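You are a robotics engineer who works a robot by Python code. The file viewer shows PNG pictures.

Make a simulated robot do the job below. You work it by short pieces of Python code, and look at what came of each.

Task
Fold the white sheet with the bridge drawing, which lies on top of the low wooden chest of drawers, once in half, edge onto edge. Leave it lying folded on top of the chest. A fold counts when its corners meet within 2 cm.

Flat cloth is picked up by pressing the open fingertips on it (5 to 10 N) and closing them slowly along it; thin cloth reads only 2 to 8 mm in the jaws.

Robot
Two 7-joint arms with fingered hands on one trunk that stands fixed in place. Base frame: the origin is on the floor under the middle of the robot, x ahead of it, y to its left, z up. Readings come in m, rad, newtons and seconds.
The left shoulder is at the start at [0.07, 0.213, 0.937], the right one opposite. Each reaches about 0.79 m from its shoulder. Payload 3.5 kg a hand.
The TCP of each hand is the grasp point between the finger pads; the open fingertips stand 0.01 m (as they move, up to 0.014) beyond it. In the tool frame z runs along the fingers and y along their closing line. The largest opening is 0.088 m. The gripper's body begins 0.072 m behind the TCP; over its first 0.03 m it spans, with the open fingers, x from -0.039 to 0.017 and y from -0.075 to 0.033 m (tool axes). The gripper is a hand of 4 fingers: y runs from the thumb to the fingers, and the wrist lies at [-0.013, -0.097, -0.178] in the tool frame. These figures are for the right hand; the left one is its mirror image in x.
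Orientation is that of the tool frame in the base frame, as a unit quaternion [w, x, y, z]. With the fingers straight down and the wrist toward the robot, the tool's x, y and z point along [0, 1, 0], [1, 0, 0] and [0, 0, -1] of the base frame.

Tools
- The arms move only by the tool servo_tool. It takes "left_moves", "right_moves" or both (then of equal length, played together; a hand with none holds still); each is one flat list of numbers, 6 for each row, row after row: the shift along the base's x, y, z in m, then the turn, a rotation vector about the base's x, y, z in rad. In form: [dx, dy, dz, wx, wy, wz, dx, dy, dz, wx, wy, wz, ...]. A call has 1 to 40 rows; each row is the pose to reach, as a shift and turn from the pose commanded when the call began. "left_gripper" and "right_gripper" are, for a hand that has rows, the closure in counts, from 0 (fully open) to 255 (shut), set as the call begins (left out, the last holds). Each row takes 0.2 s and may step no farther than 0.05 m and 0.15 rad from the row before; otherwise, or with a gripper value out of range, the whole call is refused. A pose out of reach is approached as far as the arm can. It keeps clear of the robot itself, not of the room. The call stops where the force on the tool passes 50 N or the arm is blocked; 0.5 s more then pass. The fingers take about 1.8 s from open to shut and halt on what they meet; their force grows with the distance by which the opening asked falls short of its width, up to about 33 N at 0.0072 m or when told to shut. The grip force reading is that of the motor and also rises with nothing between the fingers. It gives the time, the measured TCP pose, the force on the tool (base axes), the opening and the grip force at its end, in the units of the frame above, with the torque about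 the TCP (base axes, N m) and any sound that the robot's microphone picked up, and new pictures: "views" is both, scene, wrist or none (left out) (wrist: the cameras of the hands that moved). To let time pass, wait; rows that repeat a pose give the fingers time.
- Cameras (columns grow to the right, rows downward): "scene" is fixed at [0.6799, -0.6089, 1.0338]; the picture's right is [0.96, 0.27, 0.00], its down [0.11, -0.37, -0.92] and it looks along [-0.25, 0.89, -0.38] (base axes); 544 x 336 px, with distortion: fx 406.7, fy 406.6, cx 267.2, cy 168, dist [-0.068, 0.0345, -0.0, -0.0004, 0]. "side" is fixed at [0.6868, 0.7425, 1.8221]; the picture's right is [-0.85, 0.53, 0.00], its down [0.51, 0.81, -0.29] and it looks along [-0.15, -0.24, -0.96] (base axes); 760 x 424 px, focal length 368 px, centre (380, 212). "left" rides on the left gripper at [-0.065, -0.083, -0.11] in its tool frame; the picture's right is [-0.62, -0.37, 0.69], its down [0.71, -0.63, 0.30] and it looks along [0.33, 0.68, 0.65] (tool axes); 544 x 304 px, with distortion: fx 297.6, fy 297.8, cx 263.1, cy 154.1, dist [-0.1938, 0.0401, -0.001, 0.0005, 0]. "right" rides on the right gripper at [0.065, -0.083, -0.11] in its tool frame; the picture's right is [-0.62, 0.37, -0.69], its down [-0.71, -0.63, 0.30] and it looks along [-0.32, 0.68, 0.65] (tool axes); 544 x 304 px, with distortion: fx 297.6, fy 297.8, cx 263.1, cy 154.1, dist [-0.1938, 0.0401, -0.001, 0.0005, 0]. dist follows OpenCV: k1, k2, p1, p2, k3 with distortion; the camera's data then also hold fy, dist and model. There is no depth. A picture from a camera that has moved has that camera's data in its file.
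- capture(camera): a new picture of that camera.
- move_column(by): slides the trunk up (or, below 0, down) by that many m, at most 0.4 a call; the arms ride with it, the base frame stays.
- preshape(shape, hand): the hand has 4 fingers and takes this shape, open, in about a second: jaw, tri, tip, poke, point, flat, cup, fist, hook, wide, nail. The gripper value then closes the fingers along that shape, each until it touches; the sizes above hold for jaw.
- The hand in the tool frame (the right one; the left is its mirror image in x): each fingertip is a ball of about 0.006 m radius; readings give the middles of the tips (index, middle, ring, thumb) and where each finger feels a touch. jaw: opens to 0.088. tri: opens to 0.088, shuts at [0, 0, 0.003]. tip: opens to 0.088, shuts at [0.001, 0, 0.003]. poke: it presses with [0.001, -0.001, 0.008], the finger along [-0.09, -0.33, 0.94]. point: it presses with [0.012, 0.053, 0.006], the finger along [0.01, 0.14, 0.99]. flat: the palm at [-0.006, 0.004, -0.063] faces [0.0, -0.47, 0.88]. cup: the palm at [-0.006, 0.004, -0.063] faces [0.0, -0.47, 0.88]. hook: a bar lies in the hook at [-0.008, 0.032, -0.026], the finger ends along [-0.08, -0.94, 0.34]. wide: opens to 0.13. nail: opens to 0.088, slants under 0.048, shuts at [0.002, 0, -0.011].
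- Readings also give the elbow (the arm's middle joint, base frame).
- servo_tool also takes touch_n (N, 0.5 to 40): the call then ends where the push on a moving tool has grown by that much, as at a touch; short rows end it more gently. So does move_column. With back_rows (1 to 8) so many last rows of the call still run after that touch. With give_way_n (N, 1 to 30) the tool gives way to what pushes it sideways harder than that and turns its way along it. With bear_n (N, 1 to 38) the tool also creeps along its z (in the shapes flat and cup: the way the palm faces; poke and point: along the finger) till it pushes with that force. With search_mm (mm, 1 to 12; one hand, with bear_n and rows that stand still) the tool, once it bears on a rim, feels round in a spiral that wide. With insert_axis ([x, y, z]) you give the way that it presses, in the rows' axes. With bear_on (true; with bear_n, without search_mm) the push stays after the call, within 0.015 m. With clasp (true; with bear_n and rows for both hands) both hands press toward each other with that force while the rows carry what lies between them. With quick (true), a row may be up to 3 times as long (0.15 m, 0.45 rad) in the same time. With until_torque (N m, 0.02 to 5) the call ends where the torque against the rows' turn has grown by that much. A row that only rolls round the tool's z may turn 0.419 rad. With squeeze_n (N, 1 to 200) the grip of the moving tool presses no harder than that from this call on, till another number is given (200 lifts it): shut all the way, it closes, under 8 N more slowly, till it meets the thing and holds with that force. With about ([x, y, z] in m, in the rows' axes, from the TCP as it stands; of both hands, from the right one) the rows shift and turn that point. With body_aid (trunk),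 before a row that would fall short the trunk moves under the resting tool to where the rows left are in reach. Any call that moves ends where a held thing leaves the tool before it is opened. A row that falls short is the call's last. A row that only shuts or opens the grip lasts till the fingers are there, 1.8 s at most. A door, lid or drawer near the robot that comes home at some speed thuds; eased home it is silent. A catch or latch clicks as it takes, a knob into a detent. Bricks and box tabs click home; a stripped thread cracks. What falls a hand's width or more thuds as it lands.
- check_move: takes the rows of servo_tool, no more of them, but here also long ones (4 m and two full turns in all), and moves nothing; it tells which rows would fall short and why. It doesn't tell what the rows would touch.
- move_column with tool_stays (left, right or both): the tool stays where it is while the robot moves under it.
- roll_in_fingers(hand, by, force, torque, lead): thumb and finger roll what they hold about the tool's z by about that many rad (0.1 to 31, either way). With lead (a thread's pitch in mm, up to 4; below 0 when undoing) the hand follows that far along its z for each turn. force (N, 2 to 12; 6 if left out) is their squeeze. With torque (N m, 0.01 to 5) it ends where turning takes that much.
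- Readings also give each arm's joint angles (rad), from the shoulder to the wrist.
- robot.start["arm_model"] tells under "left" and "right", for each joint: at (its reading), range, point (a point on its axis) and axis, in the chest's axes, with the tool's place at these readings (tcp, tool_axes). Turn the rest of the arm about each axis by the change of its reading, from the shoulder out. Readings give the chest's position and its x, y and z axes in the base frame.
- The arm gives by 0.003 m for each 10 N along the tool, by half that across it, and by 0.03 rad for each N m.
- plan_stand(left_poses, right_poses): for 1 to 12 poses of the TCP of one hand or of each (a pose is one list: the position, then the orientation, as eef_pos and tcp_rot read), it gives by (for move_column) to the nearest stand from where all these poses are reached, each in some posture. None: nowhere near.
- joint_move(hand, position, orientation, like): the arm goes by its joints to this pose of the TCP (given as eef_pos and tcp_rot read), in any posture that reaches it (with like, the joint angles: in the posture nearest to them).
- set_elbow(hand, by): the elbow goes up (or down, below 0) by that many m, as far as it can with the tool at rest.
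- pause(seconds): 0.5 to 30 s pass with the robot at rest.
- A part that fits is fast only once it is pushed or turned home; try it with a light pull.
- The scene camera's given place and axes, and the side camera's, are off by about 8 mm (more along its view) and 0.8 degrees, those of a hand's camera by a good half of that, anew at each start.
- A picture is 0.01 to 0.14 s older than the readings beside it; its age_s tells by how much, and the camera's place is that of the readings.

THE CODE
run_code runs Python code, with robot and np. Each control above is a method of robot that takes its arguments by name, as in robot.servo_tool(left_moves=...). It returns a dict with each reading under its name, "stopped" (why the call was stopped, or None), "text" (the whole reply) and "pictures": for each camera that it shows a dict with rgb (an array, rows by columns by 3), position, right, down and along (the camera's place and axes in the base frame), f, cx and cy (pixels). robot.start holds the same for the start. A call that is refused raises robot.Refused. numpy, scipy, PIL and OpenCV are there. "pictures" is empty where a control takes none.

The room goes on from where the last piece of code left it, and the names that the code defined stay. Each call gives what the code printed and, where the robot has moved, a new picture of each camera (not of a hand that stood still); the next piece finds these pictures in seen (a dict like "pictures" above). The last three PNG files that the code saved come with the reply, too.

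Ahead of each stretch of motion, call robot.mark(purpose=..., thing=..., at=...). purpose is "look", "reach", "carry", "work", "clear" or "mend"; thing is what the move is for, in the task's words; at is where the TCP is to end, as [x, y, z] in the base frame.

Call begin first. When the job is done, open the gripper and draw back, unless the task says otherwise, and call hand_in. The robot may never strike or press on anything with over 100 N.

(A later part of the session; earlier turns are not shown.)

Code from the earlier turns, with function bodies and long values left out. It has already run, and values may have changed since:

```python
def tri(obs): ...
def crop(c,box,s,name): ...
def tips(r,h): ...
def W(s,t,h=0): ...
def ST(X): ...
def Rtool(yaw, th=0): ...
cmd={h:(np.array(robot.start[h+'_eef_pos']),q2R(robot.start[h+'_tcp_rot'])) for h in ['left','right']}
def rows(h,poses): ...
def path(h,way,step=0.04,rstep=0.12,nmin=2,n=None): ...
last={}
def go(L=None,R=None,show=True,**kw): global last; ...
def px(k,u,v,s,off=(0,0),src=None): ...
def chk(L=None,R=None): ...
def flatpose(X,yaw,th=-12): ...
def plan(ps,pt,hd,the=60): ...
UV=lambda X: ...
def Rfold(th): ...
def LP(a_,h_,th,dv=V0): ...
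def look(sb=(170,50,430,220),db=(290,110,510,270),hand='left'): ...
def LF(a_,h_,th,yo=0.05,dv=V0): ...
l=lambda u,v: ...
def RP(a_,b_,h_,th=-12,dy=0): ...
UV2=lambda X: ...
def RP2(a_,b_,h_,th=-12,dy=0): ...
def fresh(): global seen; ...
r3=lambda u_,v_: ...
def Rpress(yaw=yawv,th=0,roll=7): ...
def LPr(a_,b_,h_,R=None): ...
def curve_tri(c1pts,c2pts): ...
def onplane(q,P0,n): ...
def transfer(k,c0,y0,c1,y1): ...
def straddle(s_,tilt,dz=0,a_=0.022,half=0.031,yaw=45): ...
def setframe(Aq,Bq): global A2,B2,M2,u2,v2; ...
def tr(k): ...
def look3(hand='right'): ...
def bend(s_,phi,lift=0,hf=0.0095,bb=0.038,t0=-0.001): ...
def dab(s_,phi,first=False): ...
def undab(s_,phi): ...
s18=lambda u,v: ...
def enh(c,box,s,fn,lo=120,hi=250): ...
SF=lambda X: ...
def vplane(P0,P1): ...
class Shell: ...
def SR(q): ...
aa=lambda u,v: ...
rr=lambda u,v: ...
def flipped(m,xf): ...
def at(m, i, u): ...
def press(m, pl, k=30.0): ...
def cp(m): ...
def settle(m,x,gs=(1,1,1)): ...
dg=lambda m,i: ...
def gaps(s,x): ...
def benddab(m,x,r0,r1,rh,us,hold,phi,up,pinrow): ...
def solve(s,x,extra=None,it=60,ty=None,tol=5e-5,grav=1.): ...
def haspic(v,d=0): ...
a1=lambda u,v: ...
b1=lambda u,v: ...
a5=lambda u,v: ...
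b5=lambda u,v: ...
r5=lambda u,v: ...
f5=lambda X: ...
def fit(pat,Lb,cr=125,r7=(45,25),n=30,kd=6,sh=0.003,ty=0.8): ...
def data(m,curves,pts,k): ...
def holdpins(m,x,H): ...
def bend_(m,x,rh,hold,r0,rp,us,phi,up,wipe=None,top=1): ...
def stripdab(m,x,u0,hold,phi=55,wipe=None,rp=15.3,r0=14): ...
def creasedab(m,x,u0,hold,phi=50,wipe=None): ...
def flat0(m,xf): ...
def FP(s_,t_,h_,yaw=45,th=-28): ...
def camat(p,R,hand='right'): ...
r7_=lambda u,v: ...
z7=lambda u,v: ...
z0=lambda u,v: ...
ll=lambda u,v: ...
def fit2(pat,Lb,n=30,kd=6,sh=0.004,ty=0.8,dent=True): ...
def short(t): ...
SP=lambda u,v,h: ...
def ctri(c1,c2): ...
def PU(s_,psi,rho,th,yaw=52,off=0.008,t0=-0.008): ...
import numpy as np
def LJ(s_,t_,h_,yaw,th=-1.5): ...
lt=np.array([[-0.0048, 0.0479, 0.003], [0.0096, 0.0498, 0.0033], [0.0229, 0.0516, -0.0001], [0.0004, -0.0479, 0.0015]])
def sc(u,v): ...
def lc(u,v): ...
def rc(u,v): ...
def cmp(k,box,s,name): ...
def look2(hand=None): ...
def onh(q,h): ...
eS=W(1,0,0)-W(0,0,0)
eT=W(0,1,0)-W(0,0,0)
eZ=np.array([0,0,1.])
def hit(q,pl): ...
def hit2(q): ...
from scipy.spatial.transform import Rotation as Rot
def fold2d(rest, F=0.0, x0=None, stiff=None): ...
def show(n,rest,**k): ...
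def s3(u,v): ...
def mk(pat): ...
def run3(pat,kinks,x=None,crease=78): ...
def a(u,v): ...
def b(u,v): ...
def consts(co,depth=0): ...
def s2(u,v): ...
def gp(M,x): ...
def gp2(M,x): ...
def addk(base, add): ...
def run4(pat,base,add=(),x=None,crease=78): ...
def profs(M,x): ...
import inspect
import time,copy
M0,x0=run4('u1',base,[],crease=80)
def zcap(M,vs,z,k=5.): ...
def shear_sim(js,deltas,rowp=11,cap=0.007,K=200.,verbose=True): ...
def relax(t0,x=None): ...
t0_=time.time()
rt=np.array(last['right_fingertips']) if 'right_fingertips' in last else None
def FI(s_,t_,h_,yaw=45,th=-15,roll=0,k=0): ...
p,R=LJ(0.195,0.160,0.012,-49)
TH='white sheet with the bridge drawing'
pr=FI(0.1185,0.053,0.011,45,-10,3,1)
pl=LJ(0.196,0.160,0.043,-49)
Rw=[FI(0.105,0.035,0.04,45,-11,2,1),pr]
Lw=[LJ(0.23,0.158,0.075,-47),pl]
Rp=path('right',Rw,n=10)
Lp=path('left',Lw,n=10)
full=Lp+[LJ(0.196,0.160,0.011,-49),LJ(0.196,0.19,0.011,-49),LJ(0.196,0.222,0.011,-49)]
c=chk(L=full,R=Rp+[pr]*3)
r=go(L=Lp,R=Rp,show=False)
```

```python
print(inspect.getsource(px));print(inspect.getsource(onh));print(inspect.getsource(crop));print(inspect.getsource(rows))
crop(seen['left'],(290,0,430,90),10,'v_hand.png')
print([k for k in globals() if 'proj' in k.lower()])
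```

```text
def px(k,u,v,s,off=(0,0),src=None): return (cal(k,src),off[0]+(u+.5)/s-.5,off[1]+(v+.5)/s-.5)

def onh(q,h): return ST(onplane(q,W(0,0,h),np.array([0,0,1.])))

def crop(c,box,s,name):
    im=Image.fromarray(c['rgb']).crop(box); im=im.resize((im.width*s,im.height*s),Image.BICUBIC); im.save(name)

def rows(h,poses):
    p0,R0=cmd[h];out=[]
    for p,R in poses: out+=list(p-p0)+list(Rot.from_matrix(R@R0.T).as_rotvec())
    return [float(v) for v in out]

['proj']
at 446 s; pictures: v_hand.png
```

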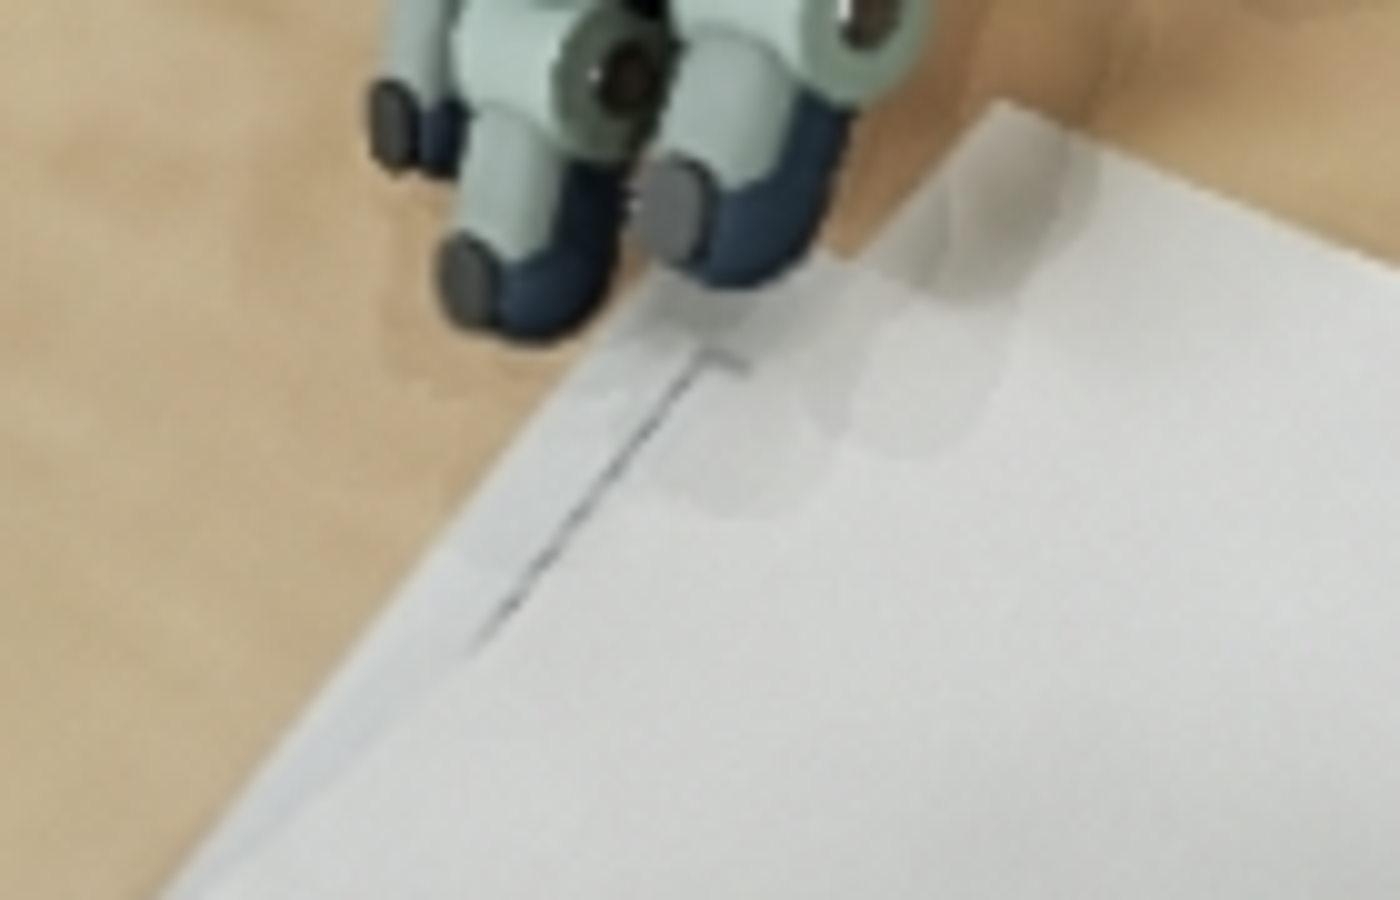

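```python
q=lambda u,v:px('left',u,v,10,(290,0))
print('mid tip',onh(q(530,280),0.0129),'index',onh(q(735,220),0.0182))
for nm,(u,v) in dict(edge1=(600,340),edge2=(440,545),edge3=(200,850),frame=(705,352),up1=(850,262),up2=(470,660),C=(1000,98)).items(): print(nm,np.round(onh(q(u,v),0.001),4))
```

```text
mid tip [0.11344548 0.05235192 0.0129    ] index [0.13292097 0.044486   0.0182    ]
edge1 [0.1098 0.0504 0.001 ]
edge2 [0.1101 0.07   0.001 ]
edge3 [0.1103 0.0995 0.001 ]
frame [0.1198 0.0478 0.001 ]
up1 [0.1258 0.0372 0.001 ]
up2 [0.1208 0.0762 0.001 ]
C [0.1273 0.0214 0.001 ]
at 446 s; pictures: none, as the robot has not moved
```

```python
p,R=cmd['right']
robot.mark(purpose='mend',thing=TH,at=[float(v) for v in p+eS*0.002-eZ*0.006])
r=go(R=[(p+eS*0.002-eZ*0.002,R),(p+eS*0.002-eZ*0.004,R)]+[(p+eS*0.002-eZ*0.004,R)]*4,bear_n=5,insert_axis=[0,0,-1],bear_on=True,show=True)
Lp=path('left',[LJ(0.195,0.162,0.014,-49)],n=6)
robot.mark(purpose='mend',thing=TH,at=[float(v) for v in W(0.195,0.162,0.011)])
r=go(L=Lp,show=False)
r=go(L=[cmd['left']]*4,bear_n=3,insert_axis=[0,0,-1],show=True)
fresh();look2('left')
```

```text
right st [ 0.1267 -0.0337 -0.0279] tips [[0.1345, 0.0441, 0.0094], [0.1156, 0.0524, 0.0056], [0.0975, 0.0435, 0.0057], [0.1584, 0.0055, 0.0213]]
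time: 447.7
left_eef_pos: [0.6183, 0.1475, 0.6657]
left_tcp_rot: [0.011, 0.936, 0.353, 0.001]
left_ft_force: [0.1, -0.1, 0.5]
left_mean force: [-0.09, 0.05, 0.0]
left_wrist_torque: [-0.01, 0.03, 0.03]
left_width: 0.0802
left_grasp_force: 0.1
left_shape: jaw
left_fingertips: [[-0.0048, 0.048, 0.0037], [0.0089, 0.0496, 0.003], [0.0229, 0.0516, -0.0001], [0.0002, -0.0499, 0.0006]]
left_joint angles: [2.007, 0.115, -0.04, 1.285, -0.552, -0.262, -0.702]
left_elbow: [0.3505, 0.2487, 1.0415]
right_eef_pos: [0.5321, -0.0376, 0.5911]
right_tcp_rot: [0.011, 0.385, 0.918, 0.095]
right_ft_force: [0.9, 0.6, 4.4]
right_mean force: [-0.24, -0.18, 2.99]
right_still pressing with: 5
right_wrist_torque: [0.18, -0.24, 0.02]
right_width: 0.0
right_grasp_force: 0.0
right_shape: flat
right_fingertips: [[0.0101, 0.0832, -0.022], [-0.009, 0.0909, -0.0177], [-0.0271, 0.0824, -0.0203], [0.0344, 0.0471, -0.0395]]
right_touch: [-, -, [-0.0282, 0.0807, -0.015], -]
right_joint angles: [1.257, 0.648, 1.471, 1.672, 0.431, 0.311, -1.599]
right_elbow: [0.3118, -0.3699, 0.8588]
right joints allow a turn about the tool's z of: [1.222, -3.84]
trunk travel left (down, up): [-0.5, 0.34]
chest position: [0.0018, -0.0014, 0.939]
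chest axes: [[1.0, 0.0, -0.0034], [0.0, 1.0, 0.0001], [0.0034, -0.0001, 1.0]]
left st [0.1953 0.1618 0.0099] tips [[0.1477, 0.1538, 0.0073], [0.1452, 0.1673, 0.0081], [0.1423, 0.1811, 0.0113], [0.2418, 0.1636, 0.0082]]
time: 451.5
left_eef_pos: [0.6218, 0.1491, 0.6289]
left_tcp_rot: [0.01, 0.936, 0.351, 0.006]
left_ft_force: [0.0, 1.2, 2.7]
left_mean force: [0.17, 0.6, 1.58]
left_wrist_torque: [0.07, 0.1, 0.03]
left_width: 0.0764
left_grasp_force: 0.0
left_shape: jaw
left_fingertips: [[-0.0048, 0.048, 0.0037], [0.0089, 0.0496, 0.003], [0.0229, 0.0516, -0.0001], [-0.0013, -0.0465, 0.0006]]
left_joint angles: [1.897, 0.117, -0.033, 1.204, -0.548, -0.23, -0.721]
left_elbow: [0.3566, 0.2469, 1.0076]
right_eef_pos: [0.5332, -0.0344, 0.5941]
right_tcp_rot: [0.014, 0.385, 0.917, 0.101]
right_ft_force: [1.0, -0.3, 7.3]
right_mean force: [0.29, -0.24, 6.89]
right_still pressing with: 5
right_wrist_torque: [0.32, -0.46, -0.01]
right_width: 0.0
right_grasp_force: 0.1
right_shape: flat
right_fingertips: [[0.0101, 0.0832, -0.022], [-0.0099, 0.0867, -0.0145], [-0.0271, 0.0824, -0.0203], [0.0344, 0.0471, -0.0395]]
right_touch: [-, [-0.0085, 0.0859, -0.0086], -, -]
right_joint angles: [1.257, 0.651, 1.471, 1.679, 0.417, 0.312, -1.602]
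right_elbow: [0.3092, -0.3697, 0.8606]
left joints allow a turn about the tool's z of: [0.698, -2.094]
trunk travel left (down, up): [-0.5, 0.34]
chest position: [0.0027, -0.0003, 0.9394]
chest axes: [[1.0, 0.0001, -0.0026], [-0.0001, 1.0, 0.0001], [0.0026, -0.0001, 1.0]]
at 452 s; pictures: scene, right, left, side, v1.png, v2.png, v_hand.png
```

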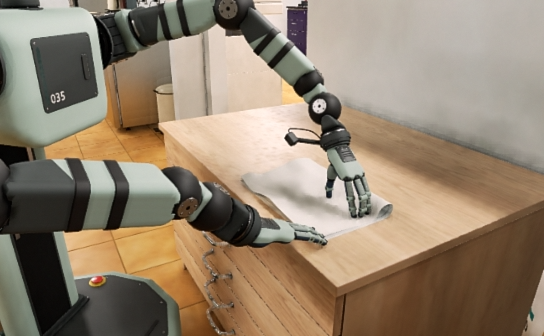

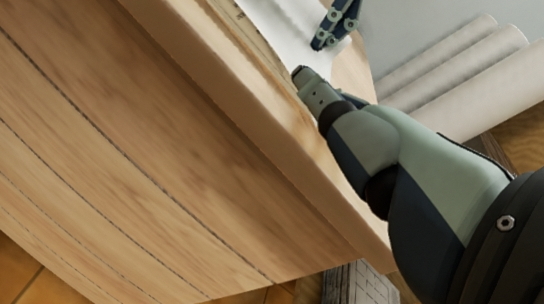

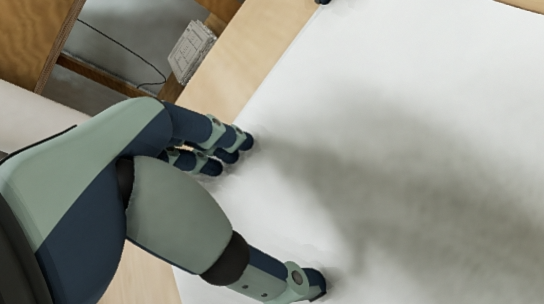

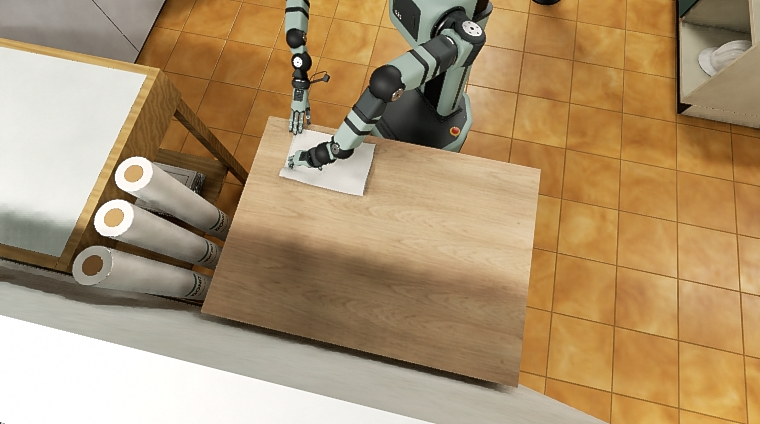

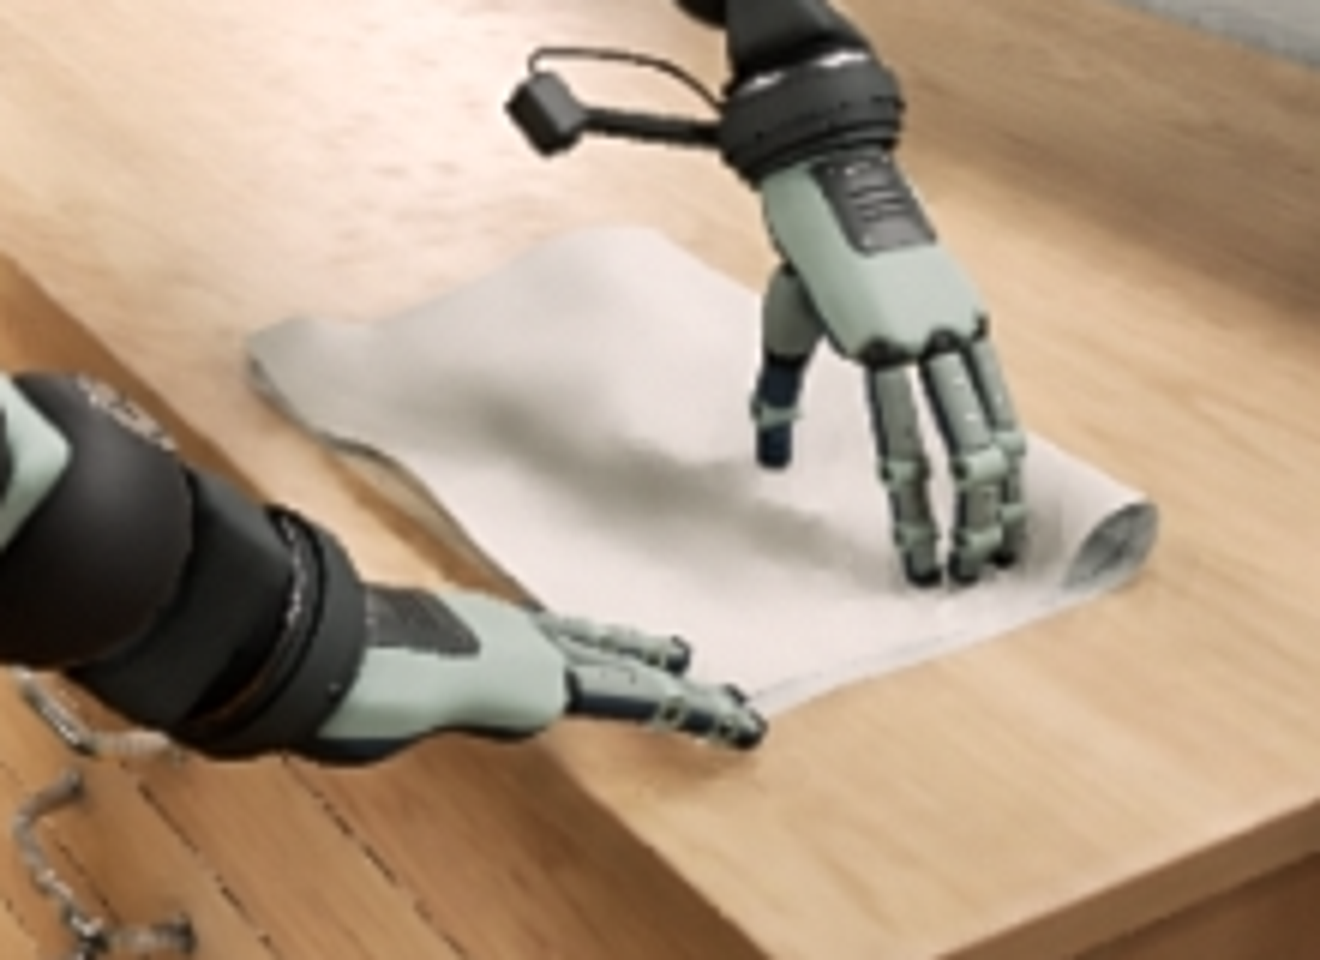

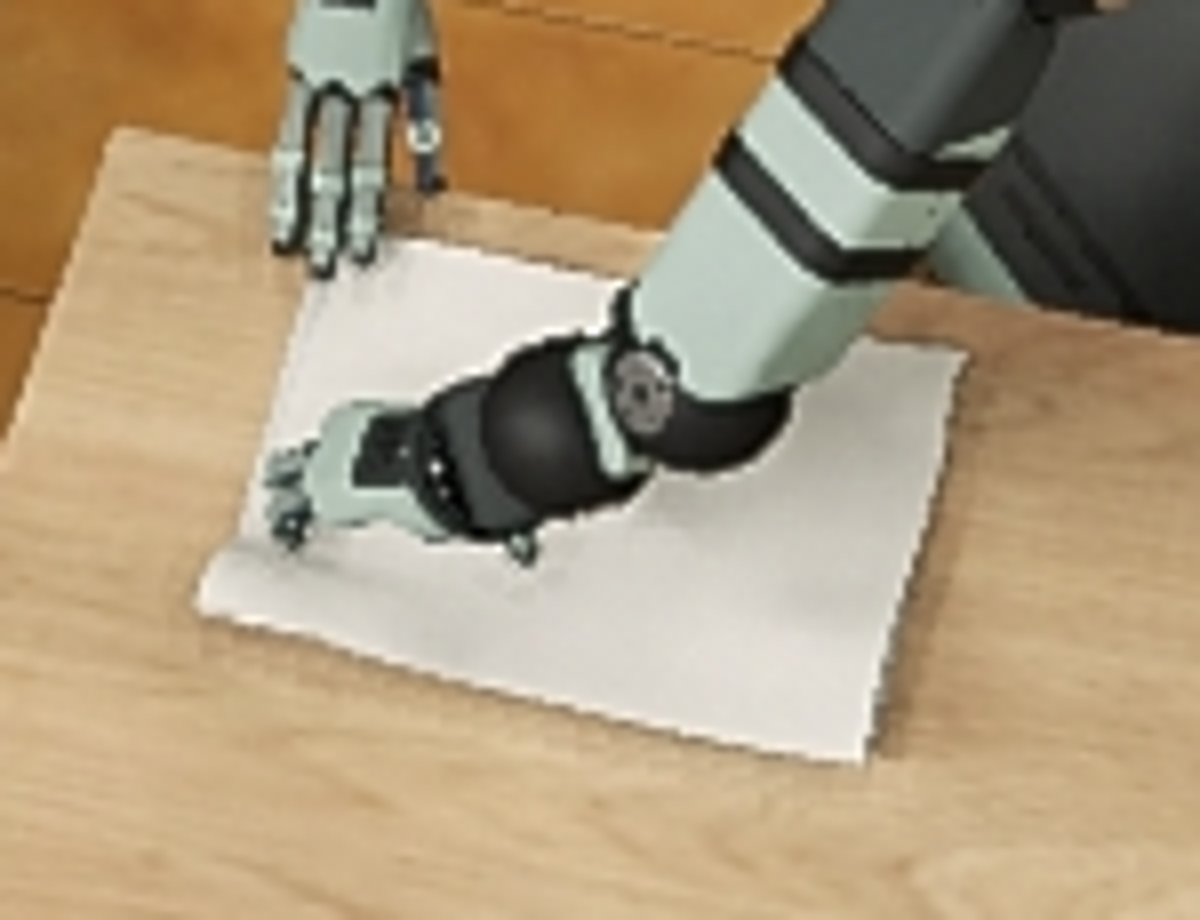

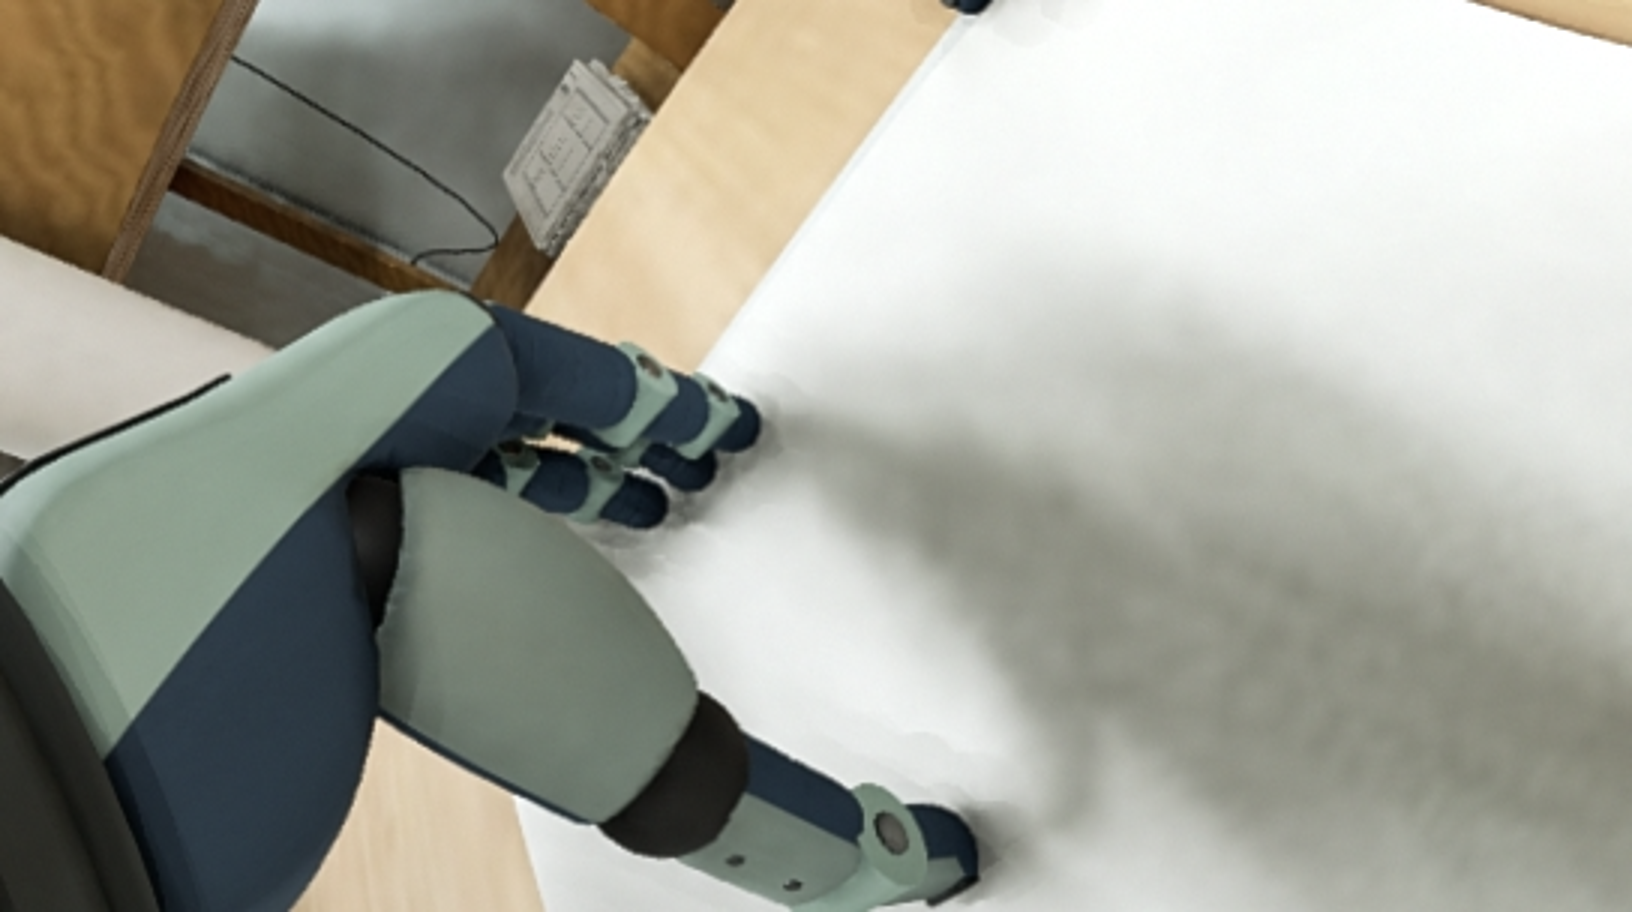

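```python
def brief(r):
    for h in ('left','right'):
        print(h,np.round(ST(tips(r,h)),4).tolist(),'F',np.round([np.dot(r[h+'_ft_force'],e) for e in (eS,eT,eZ)],1),'T',np.round([np.dot(r[h+'_wrist_torque'],e) for e in (eS,eT,eZ)],2),r.get(h+'_touch'))
    print(r['stopped'],r['time'])
p,R=cmd['left'];R2=Rot.from_rotvec(R[:,0]*np.radians(0.7)).as_matrix()@R
Lp=[(p+eT*0.025*k/6,R2) for k in range(1,7)]
c=chk(L=Lp);assert 'every row' in c
robot.mark(purpose='mend',thing=TH,at=[float(v) for v in Lp[-1][0]])
old=dict(seen)
r=go(L=Lp,bear_n=3,insert_axis=[0,0,-1],show=False);brief(r)
fresh();look2('left')
```

```text
left [[0.15, 0.179, 0.0073], [0.1447, 0.1938, 0.0071], [0.1424, 0.2064, 0.0112], [0.2412, 0.191, 0.0088]] F [-0.1 -2.6  3.7] T [ 0.01 -0.04 -0.05] None
right [[0.1359, 0.0464, 0.01], [0.1174, 0.054, 0.0053], [0.0988, 0.046, 0.0062], [0.1596, 0.0077, 0.0217]] F [0.8 0.6 4.6] T [-0.39 -0.06  0.04] None
None 455.7
at 456 s; pictures: scene, left, side, v1.png, v2.png, v_hand.png
```

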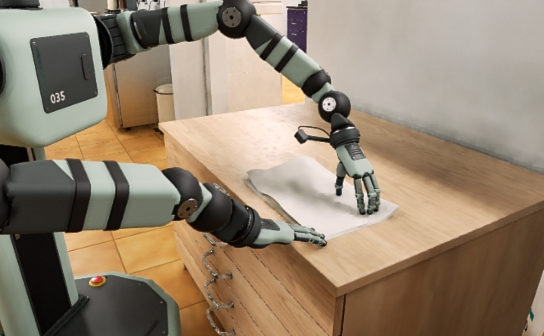

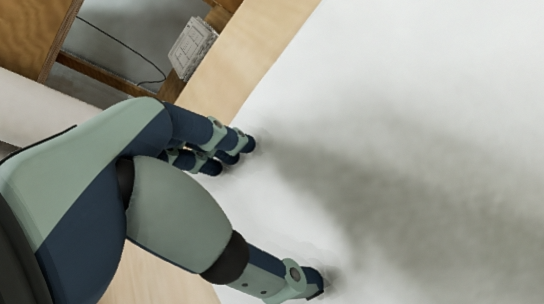

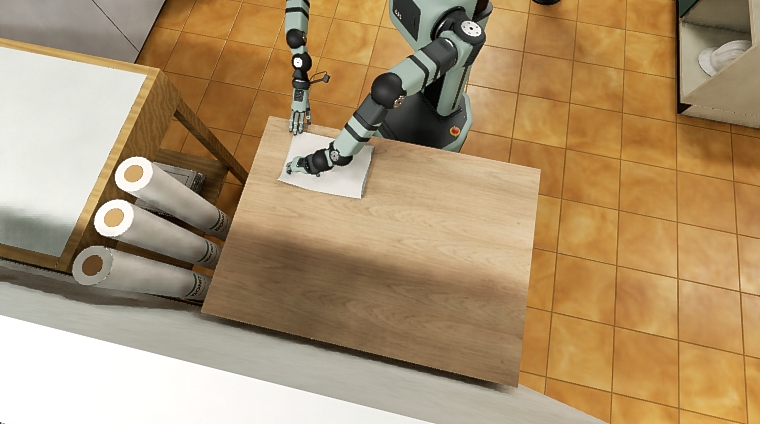

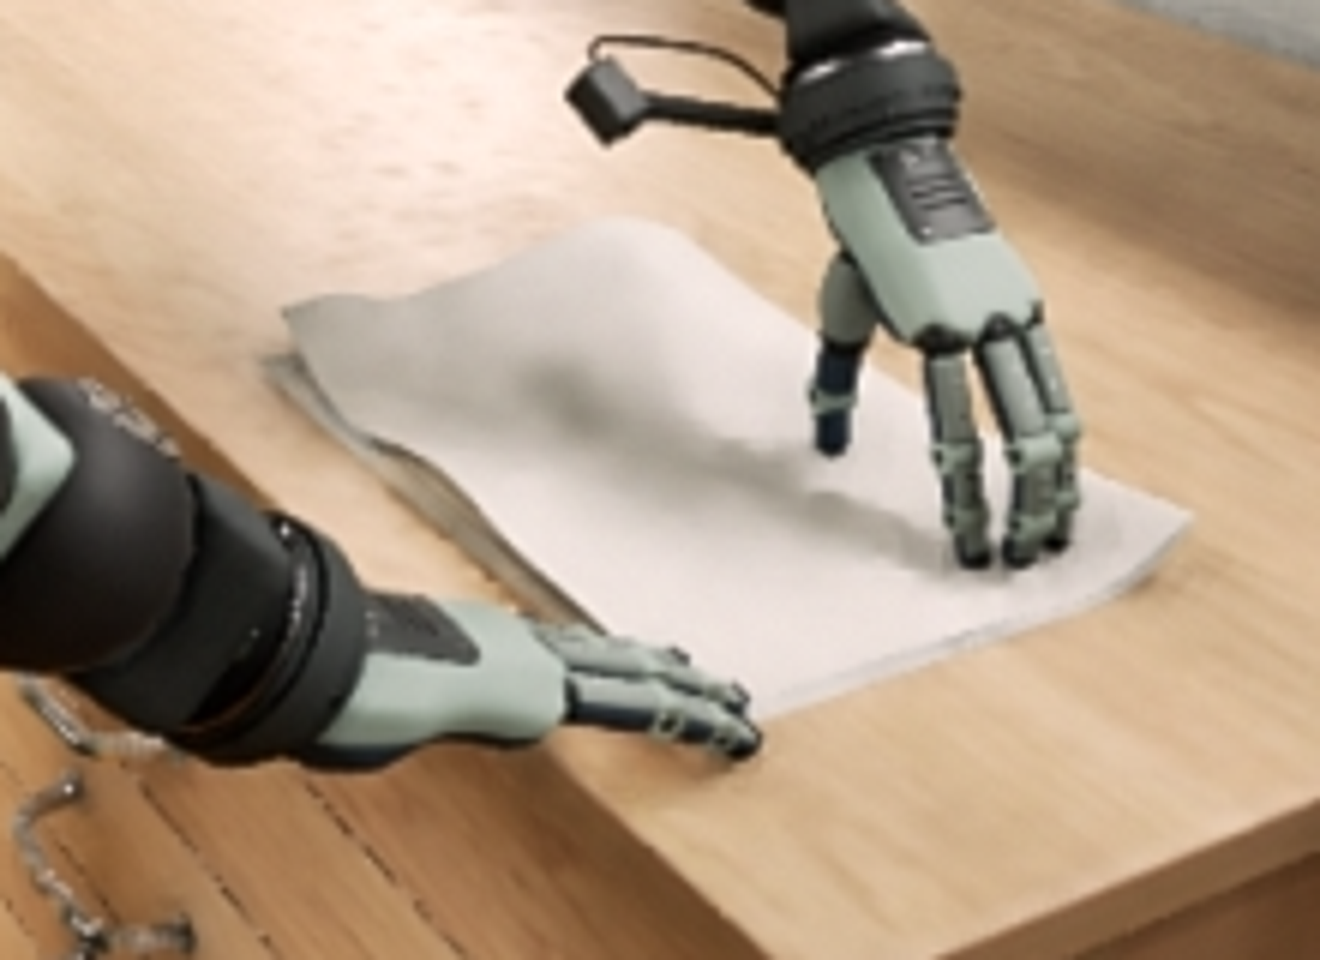

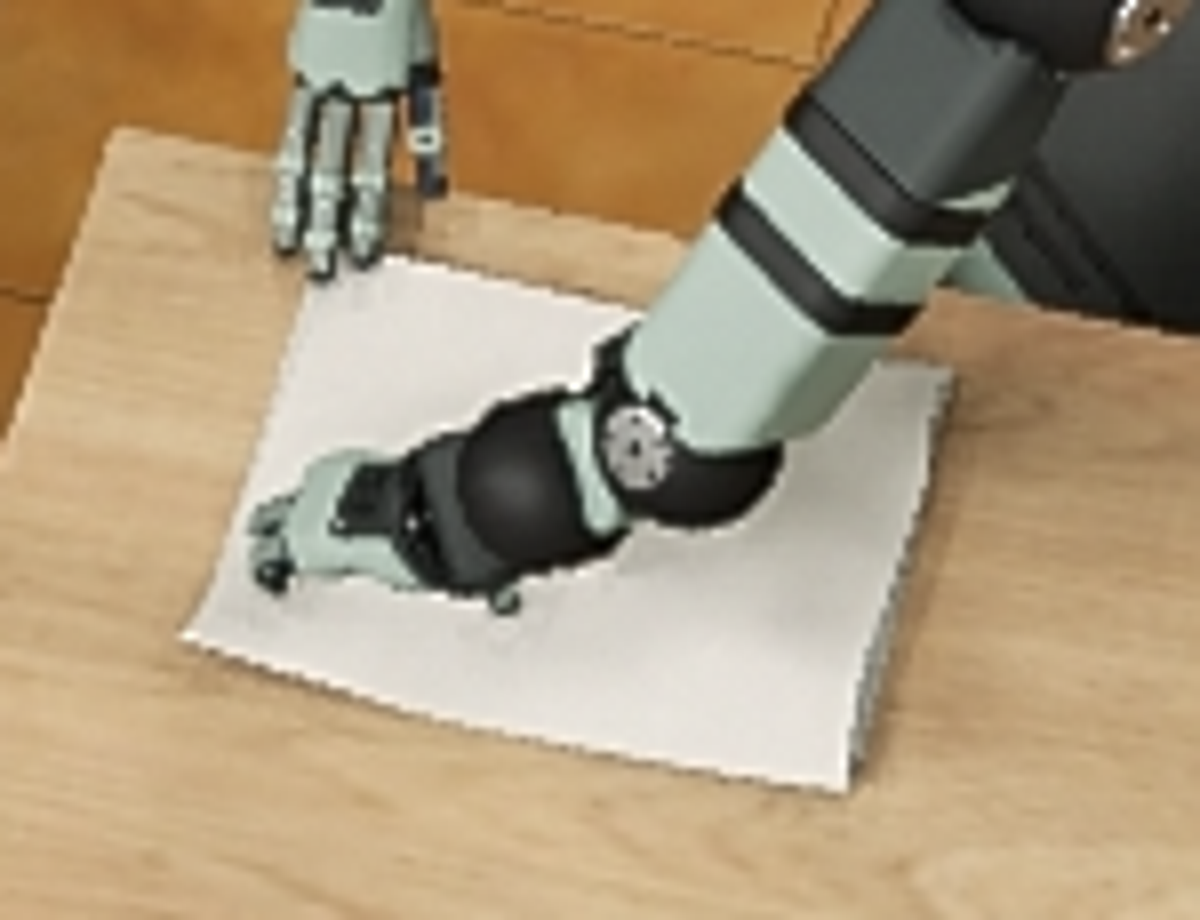

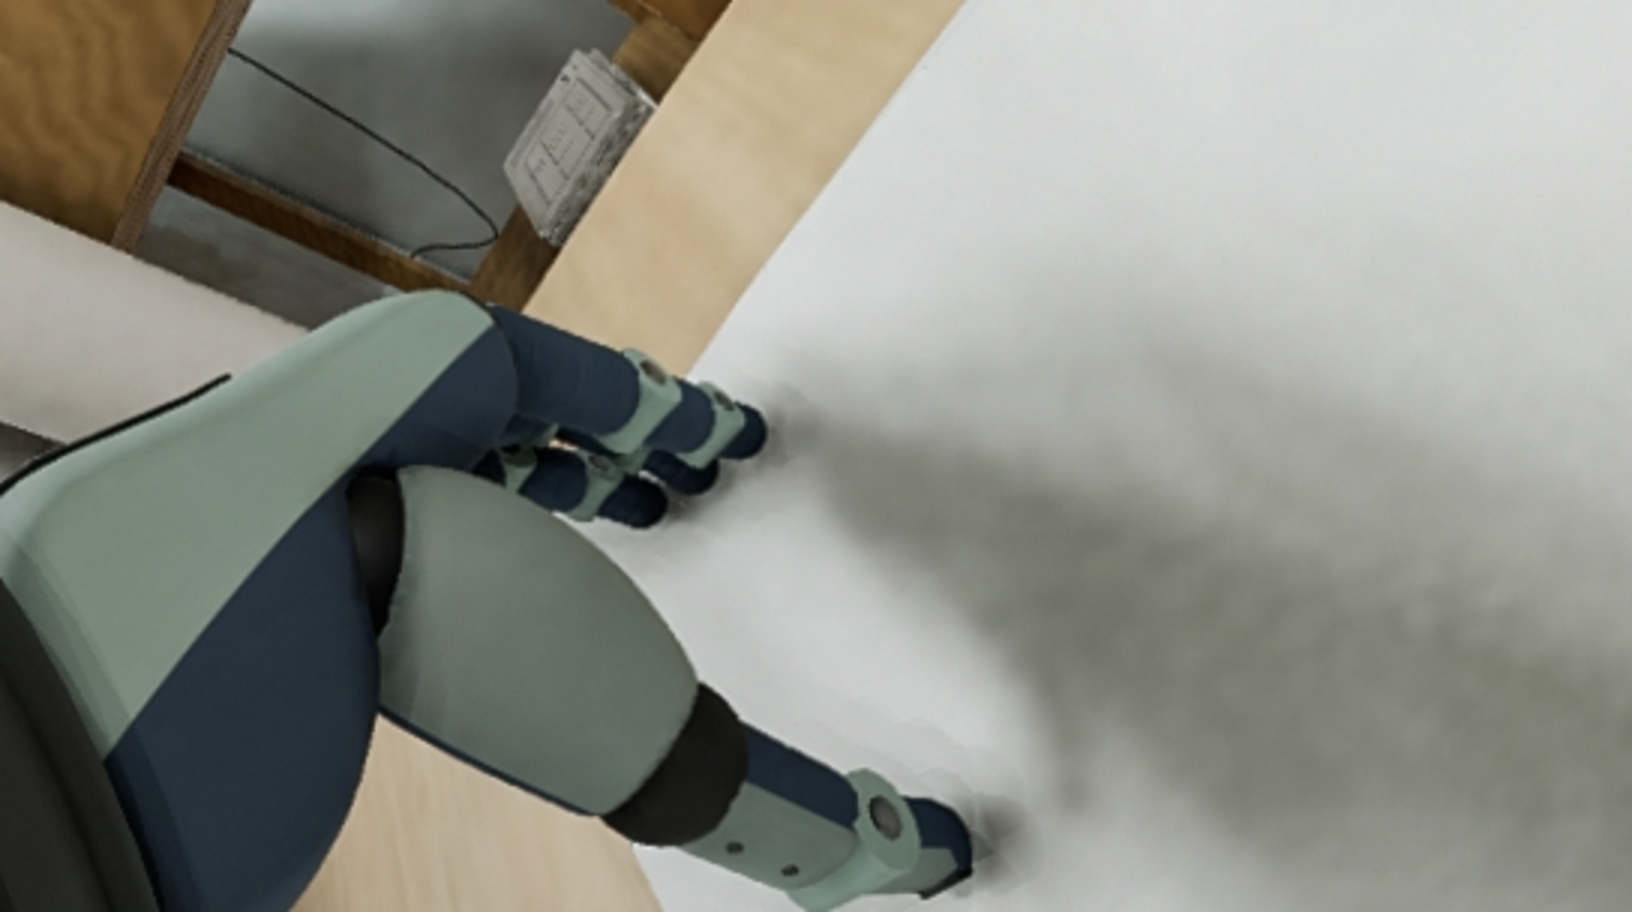

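```python
crop(seen['scene'],(345,180,410,235),18,'v1.png')
crop(seen['right'],(180,0,400,140),7,'v_hand.png')
crop(seen['scene'],(230,145,320,220),14,'v2.png')
print(tri([a(1192,517),b(180,637)]))
print(ST(tri([a(1192,517),b(180,637)])[0]))
print('D',ST(tri([a(281,311),b(950,372)])[0]),tri([a(281,311),b(950,372)])[1])
print('A',onh(a(256,357),0.001))
print('Aend',onh(b(848,792),0.015),onh(b(848,792),0.025))
```

```text
(array([0.73851308, 0.14868257, 0.64007187]), [np.float64(0.001), np.float64(0.001)])
[0.11247912 0.24401947 0.02107187]
D [0.40887704 0.05204484 0.02479733] [np.float64(0.0008), np.float64(0.0008)]
A [0.42257138 0.04629035 0.001     ]
Aend [0.40851483 0.24950821 0.015     ] [0.40986183 0.25268756 0.025     ]
at 456 s; pictures: v1.png, v_hand.png, v2.png
```

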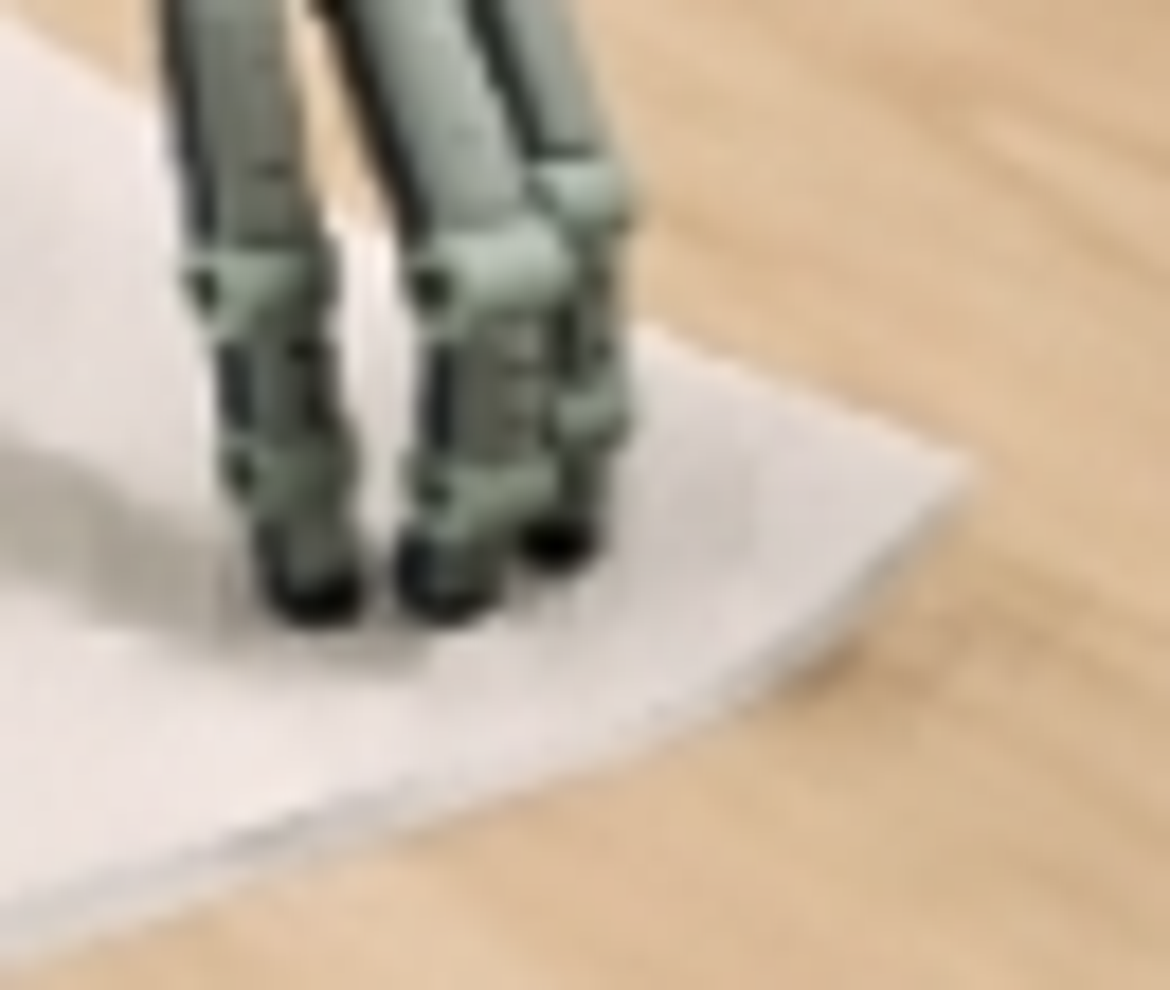

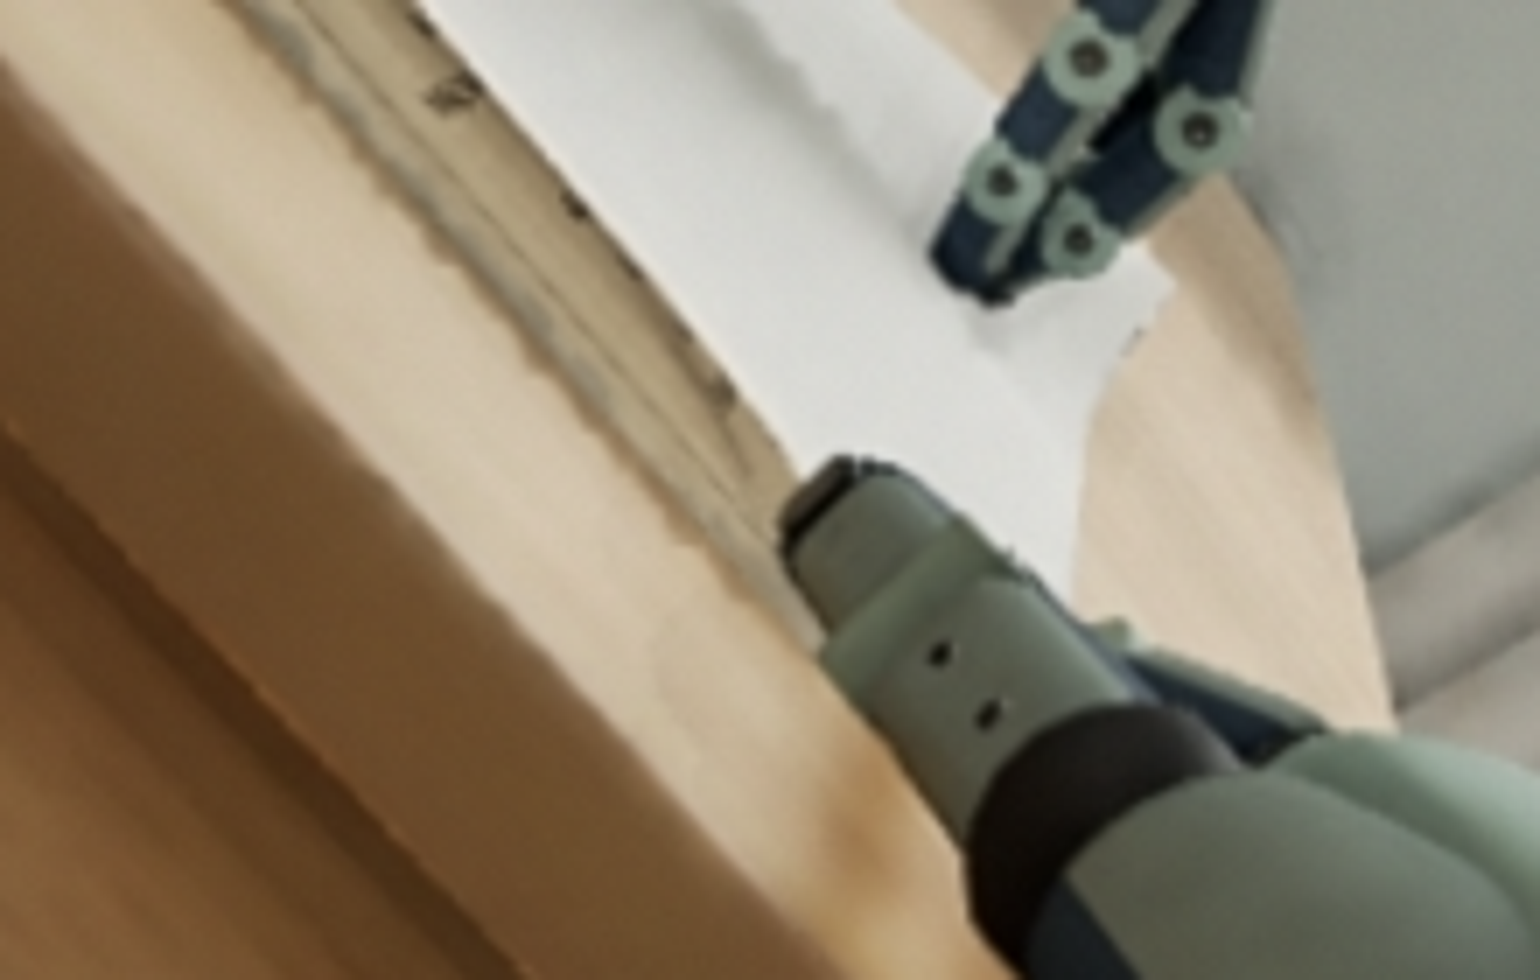

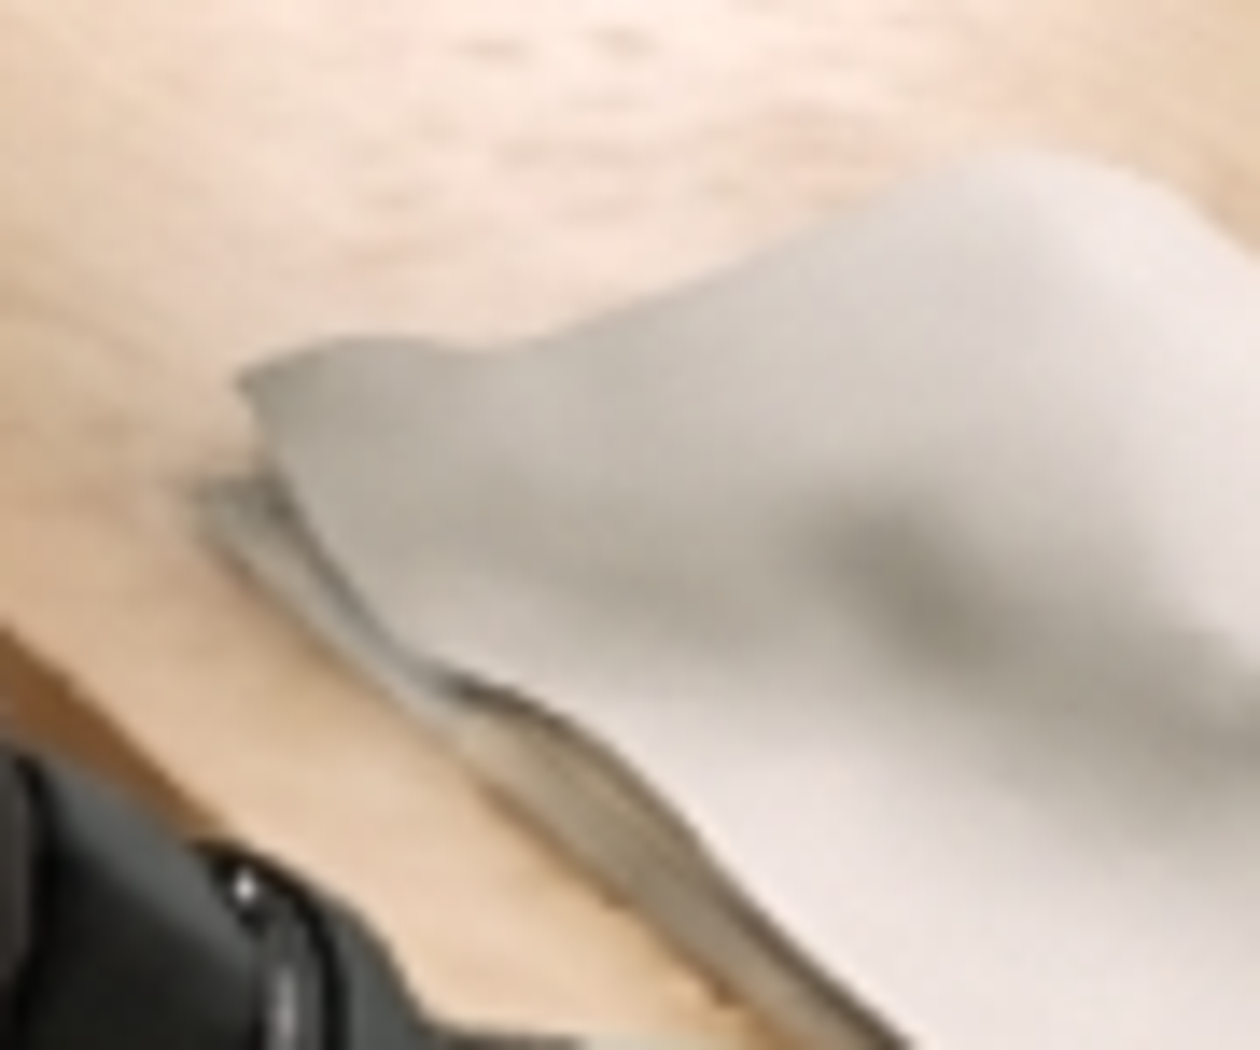

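```python
crop(old['scene'],(355,190,405,230),24,'v1.png')
crop(seen['scene'],(355,190,405,230),24,'v2.png')
```

```text
at 456 s; pictures: v1.png, v2.png
```

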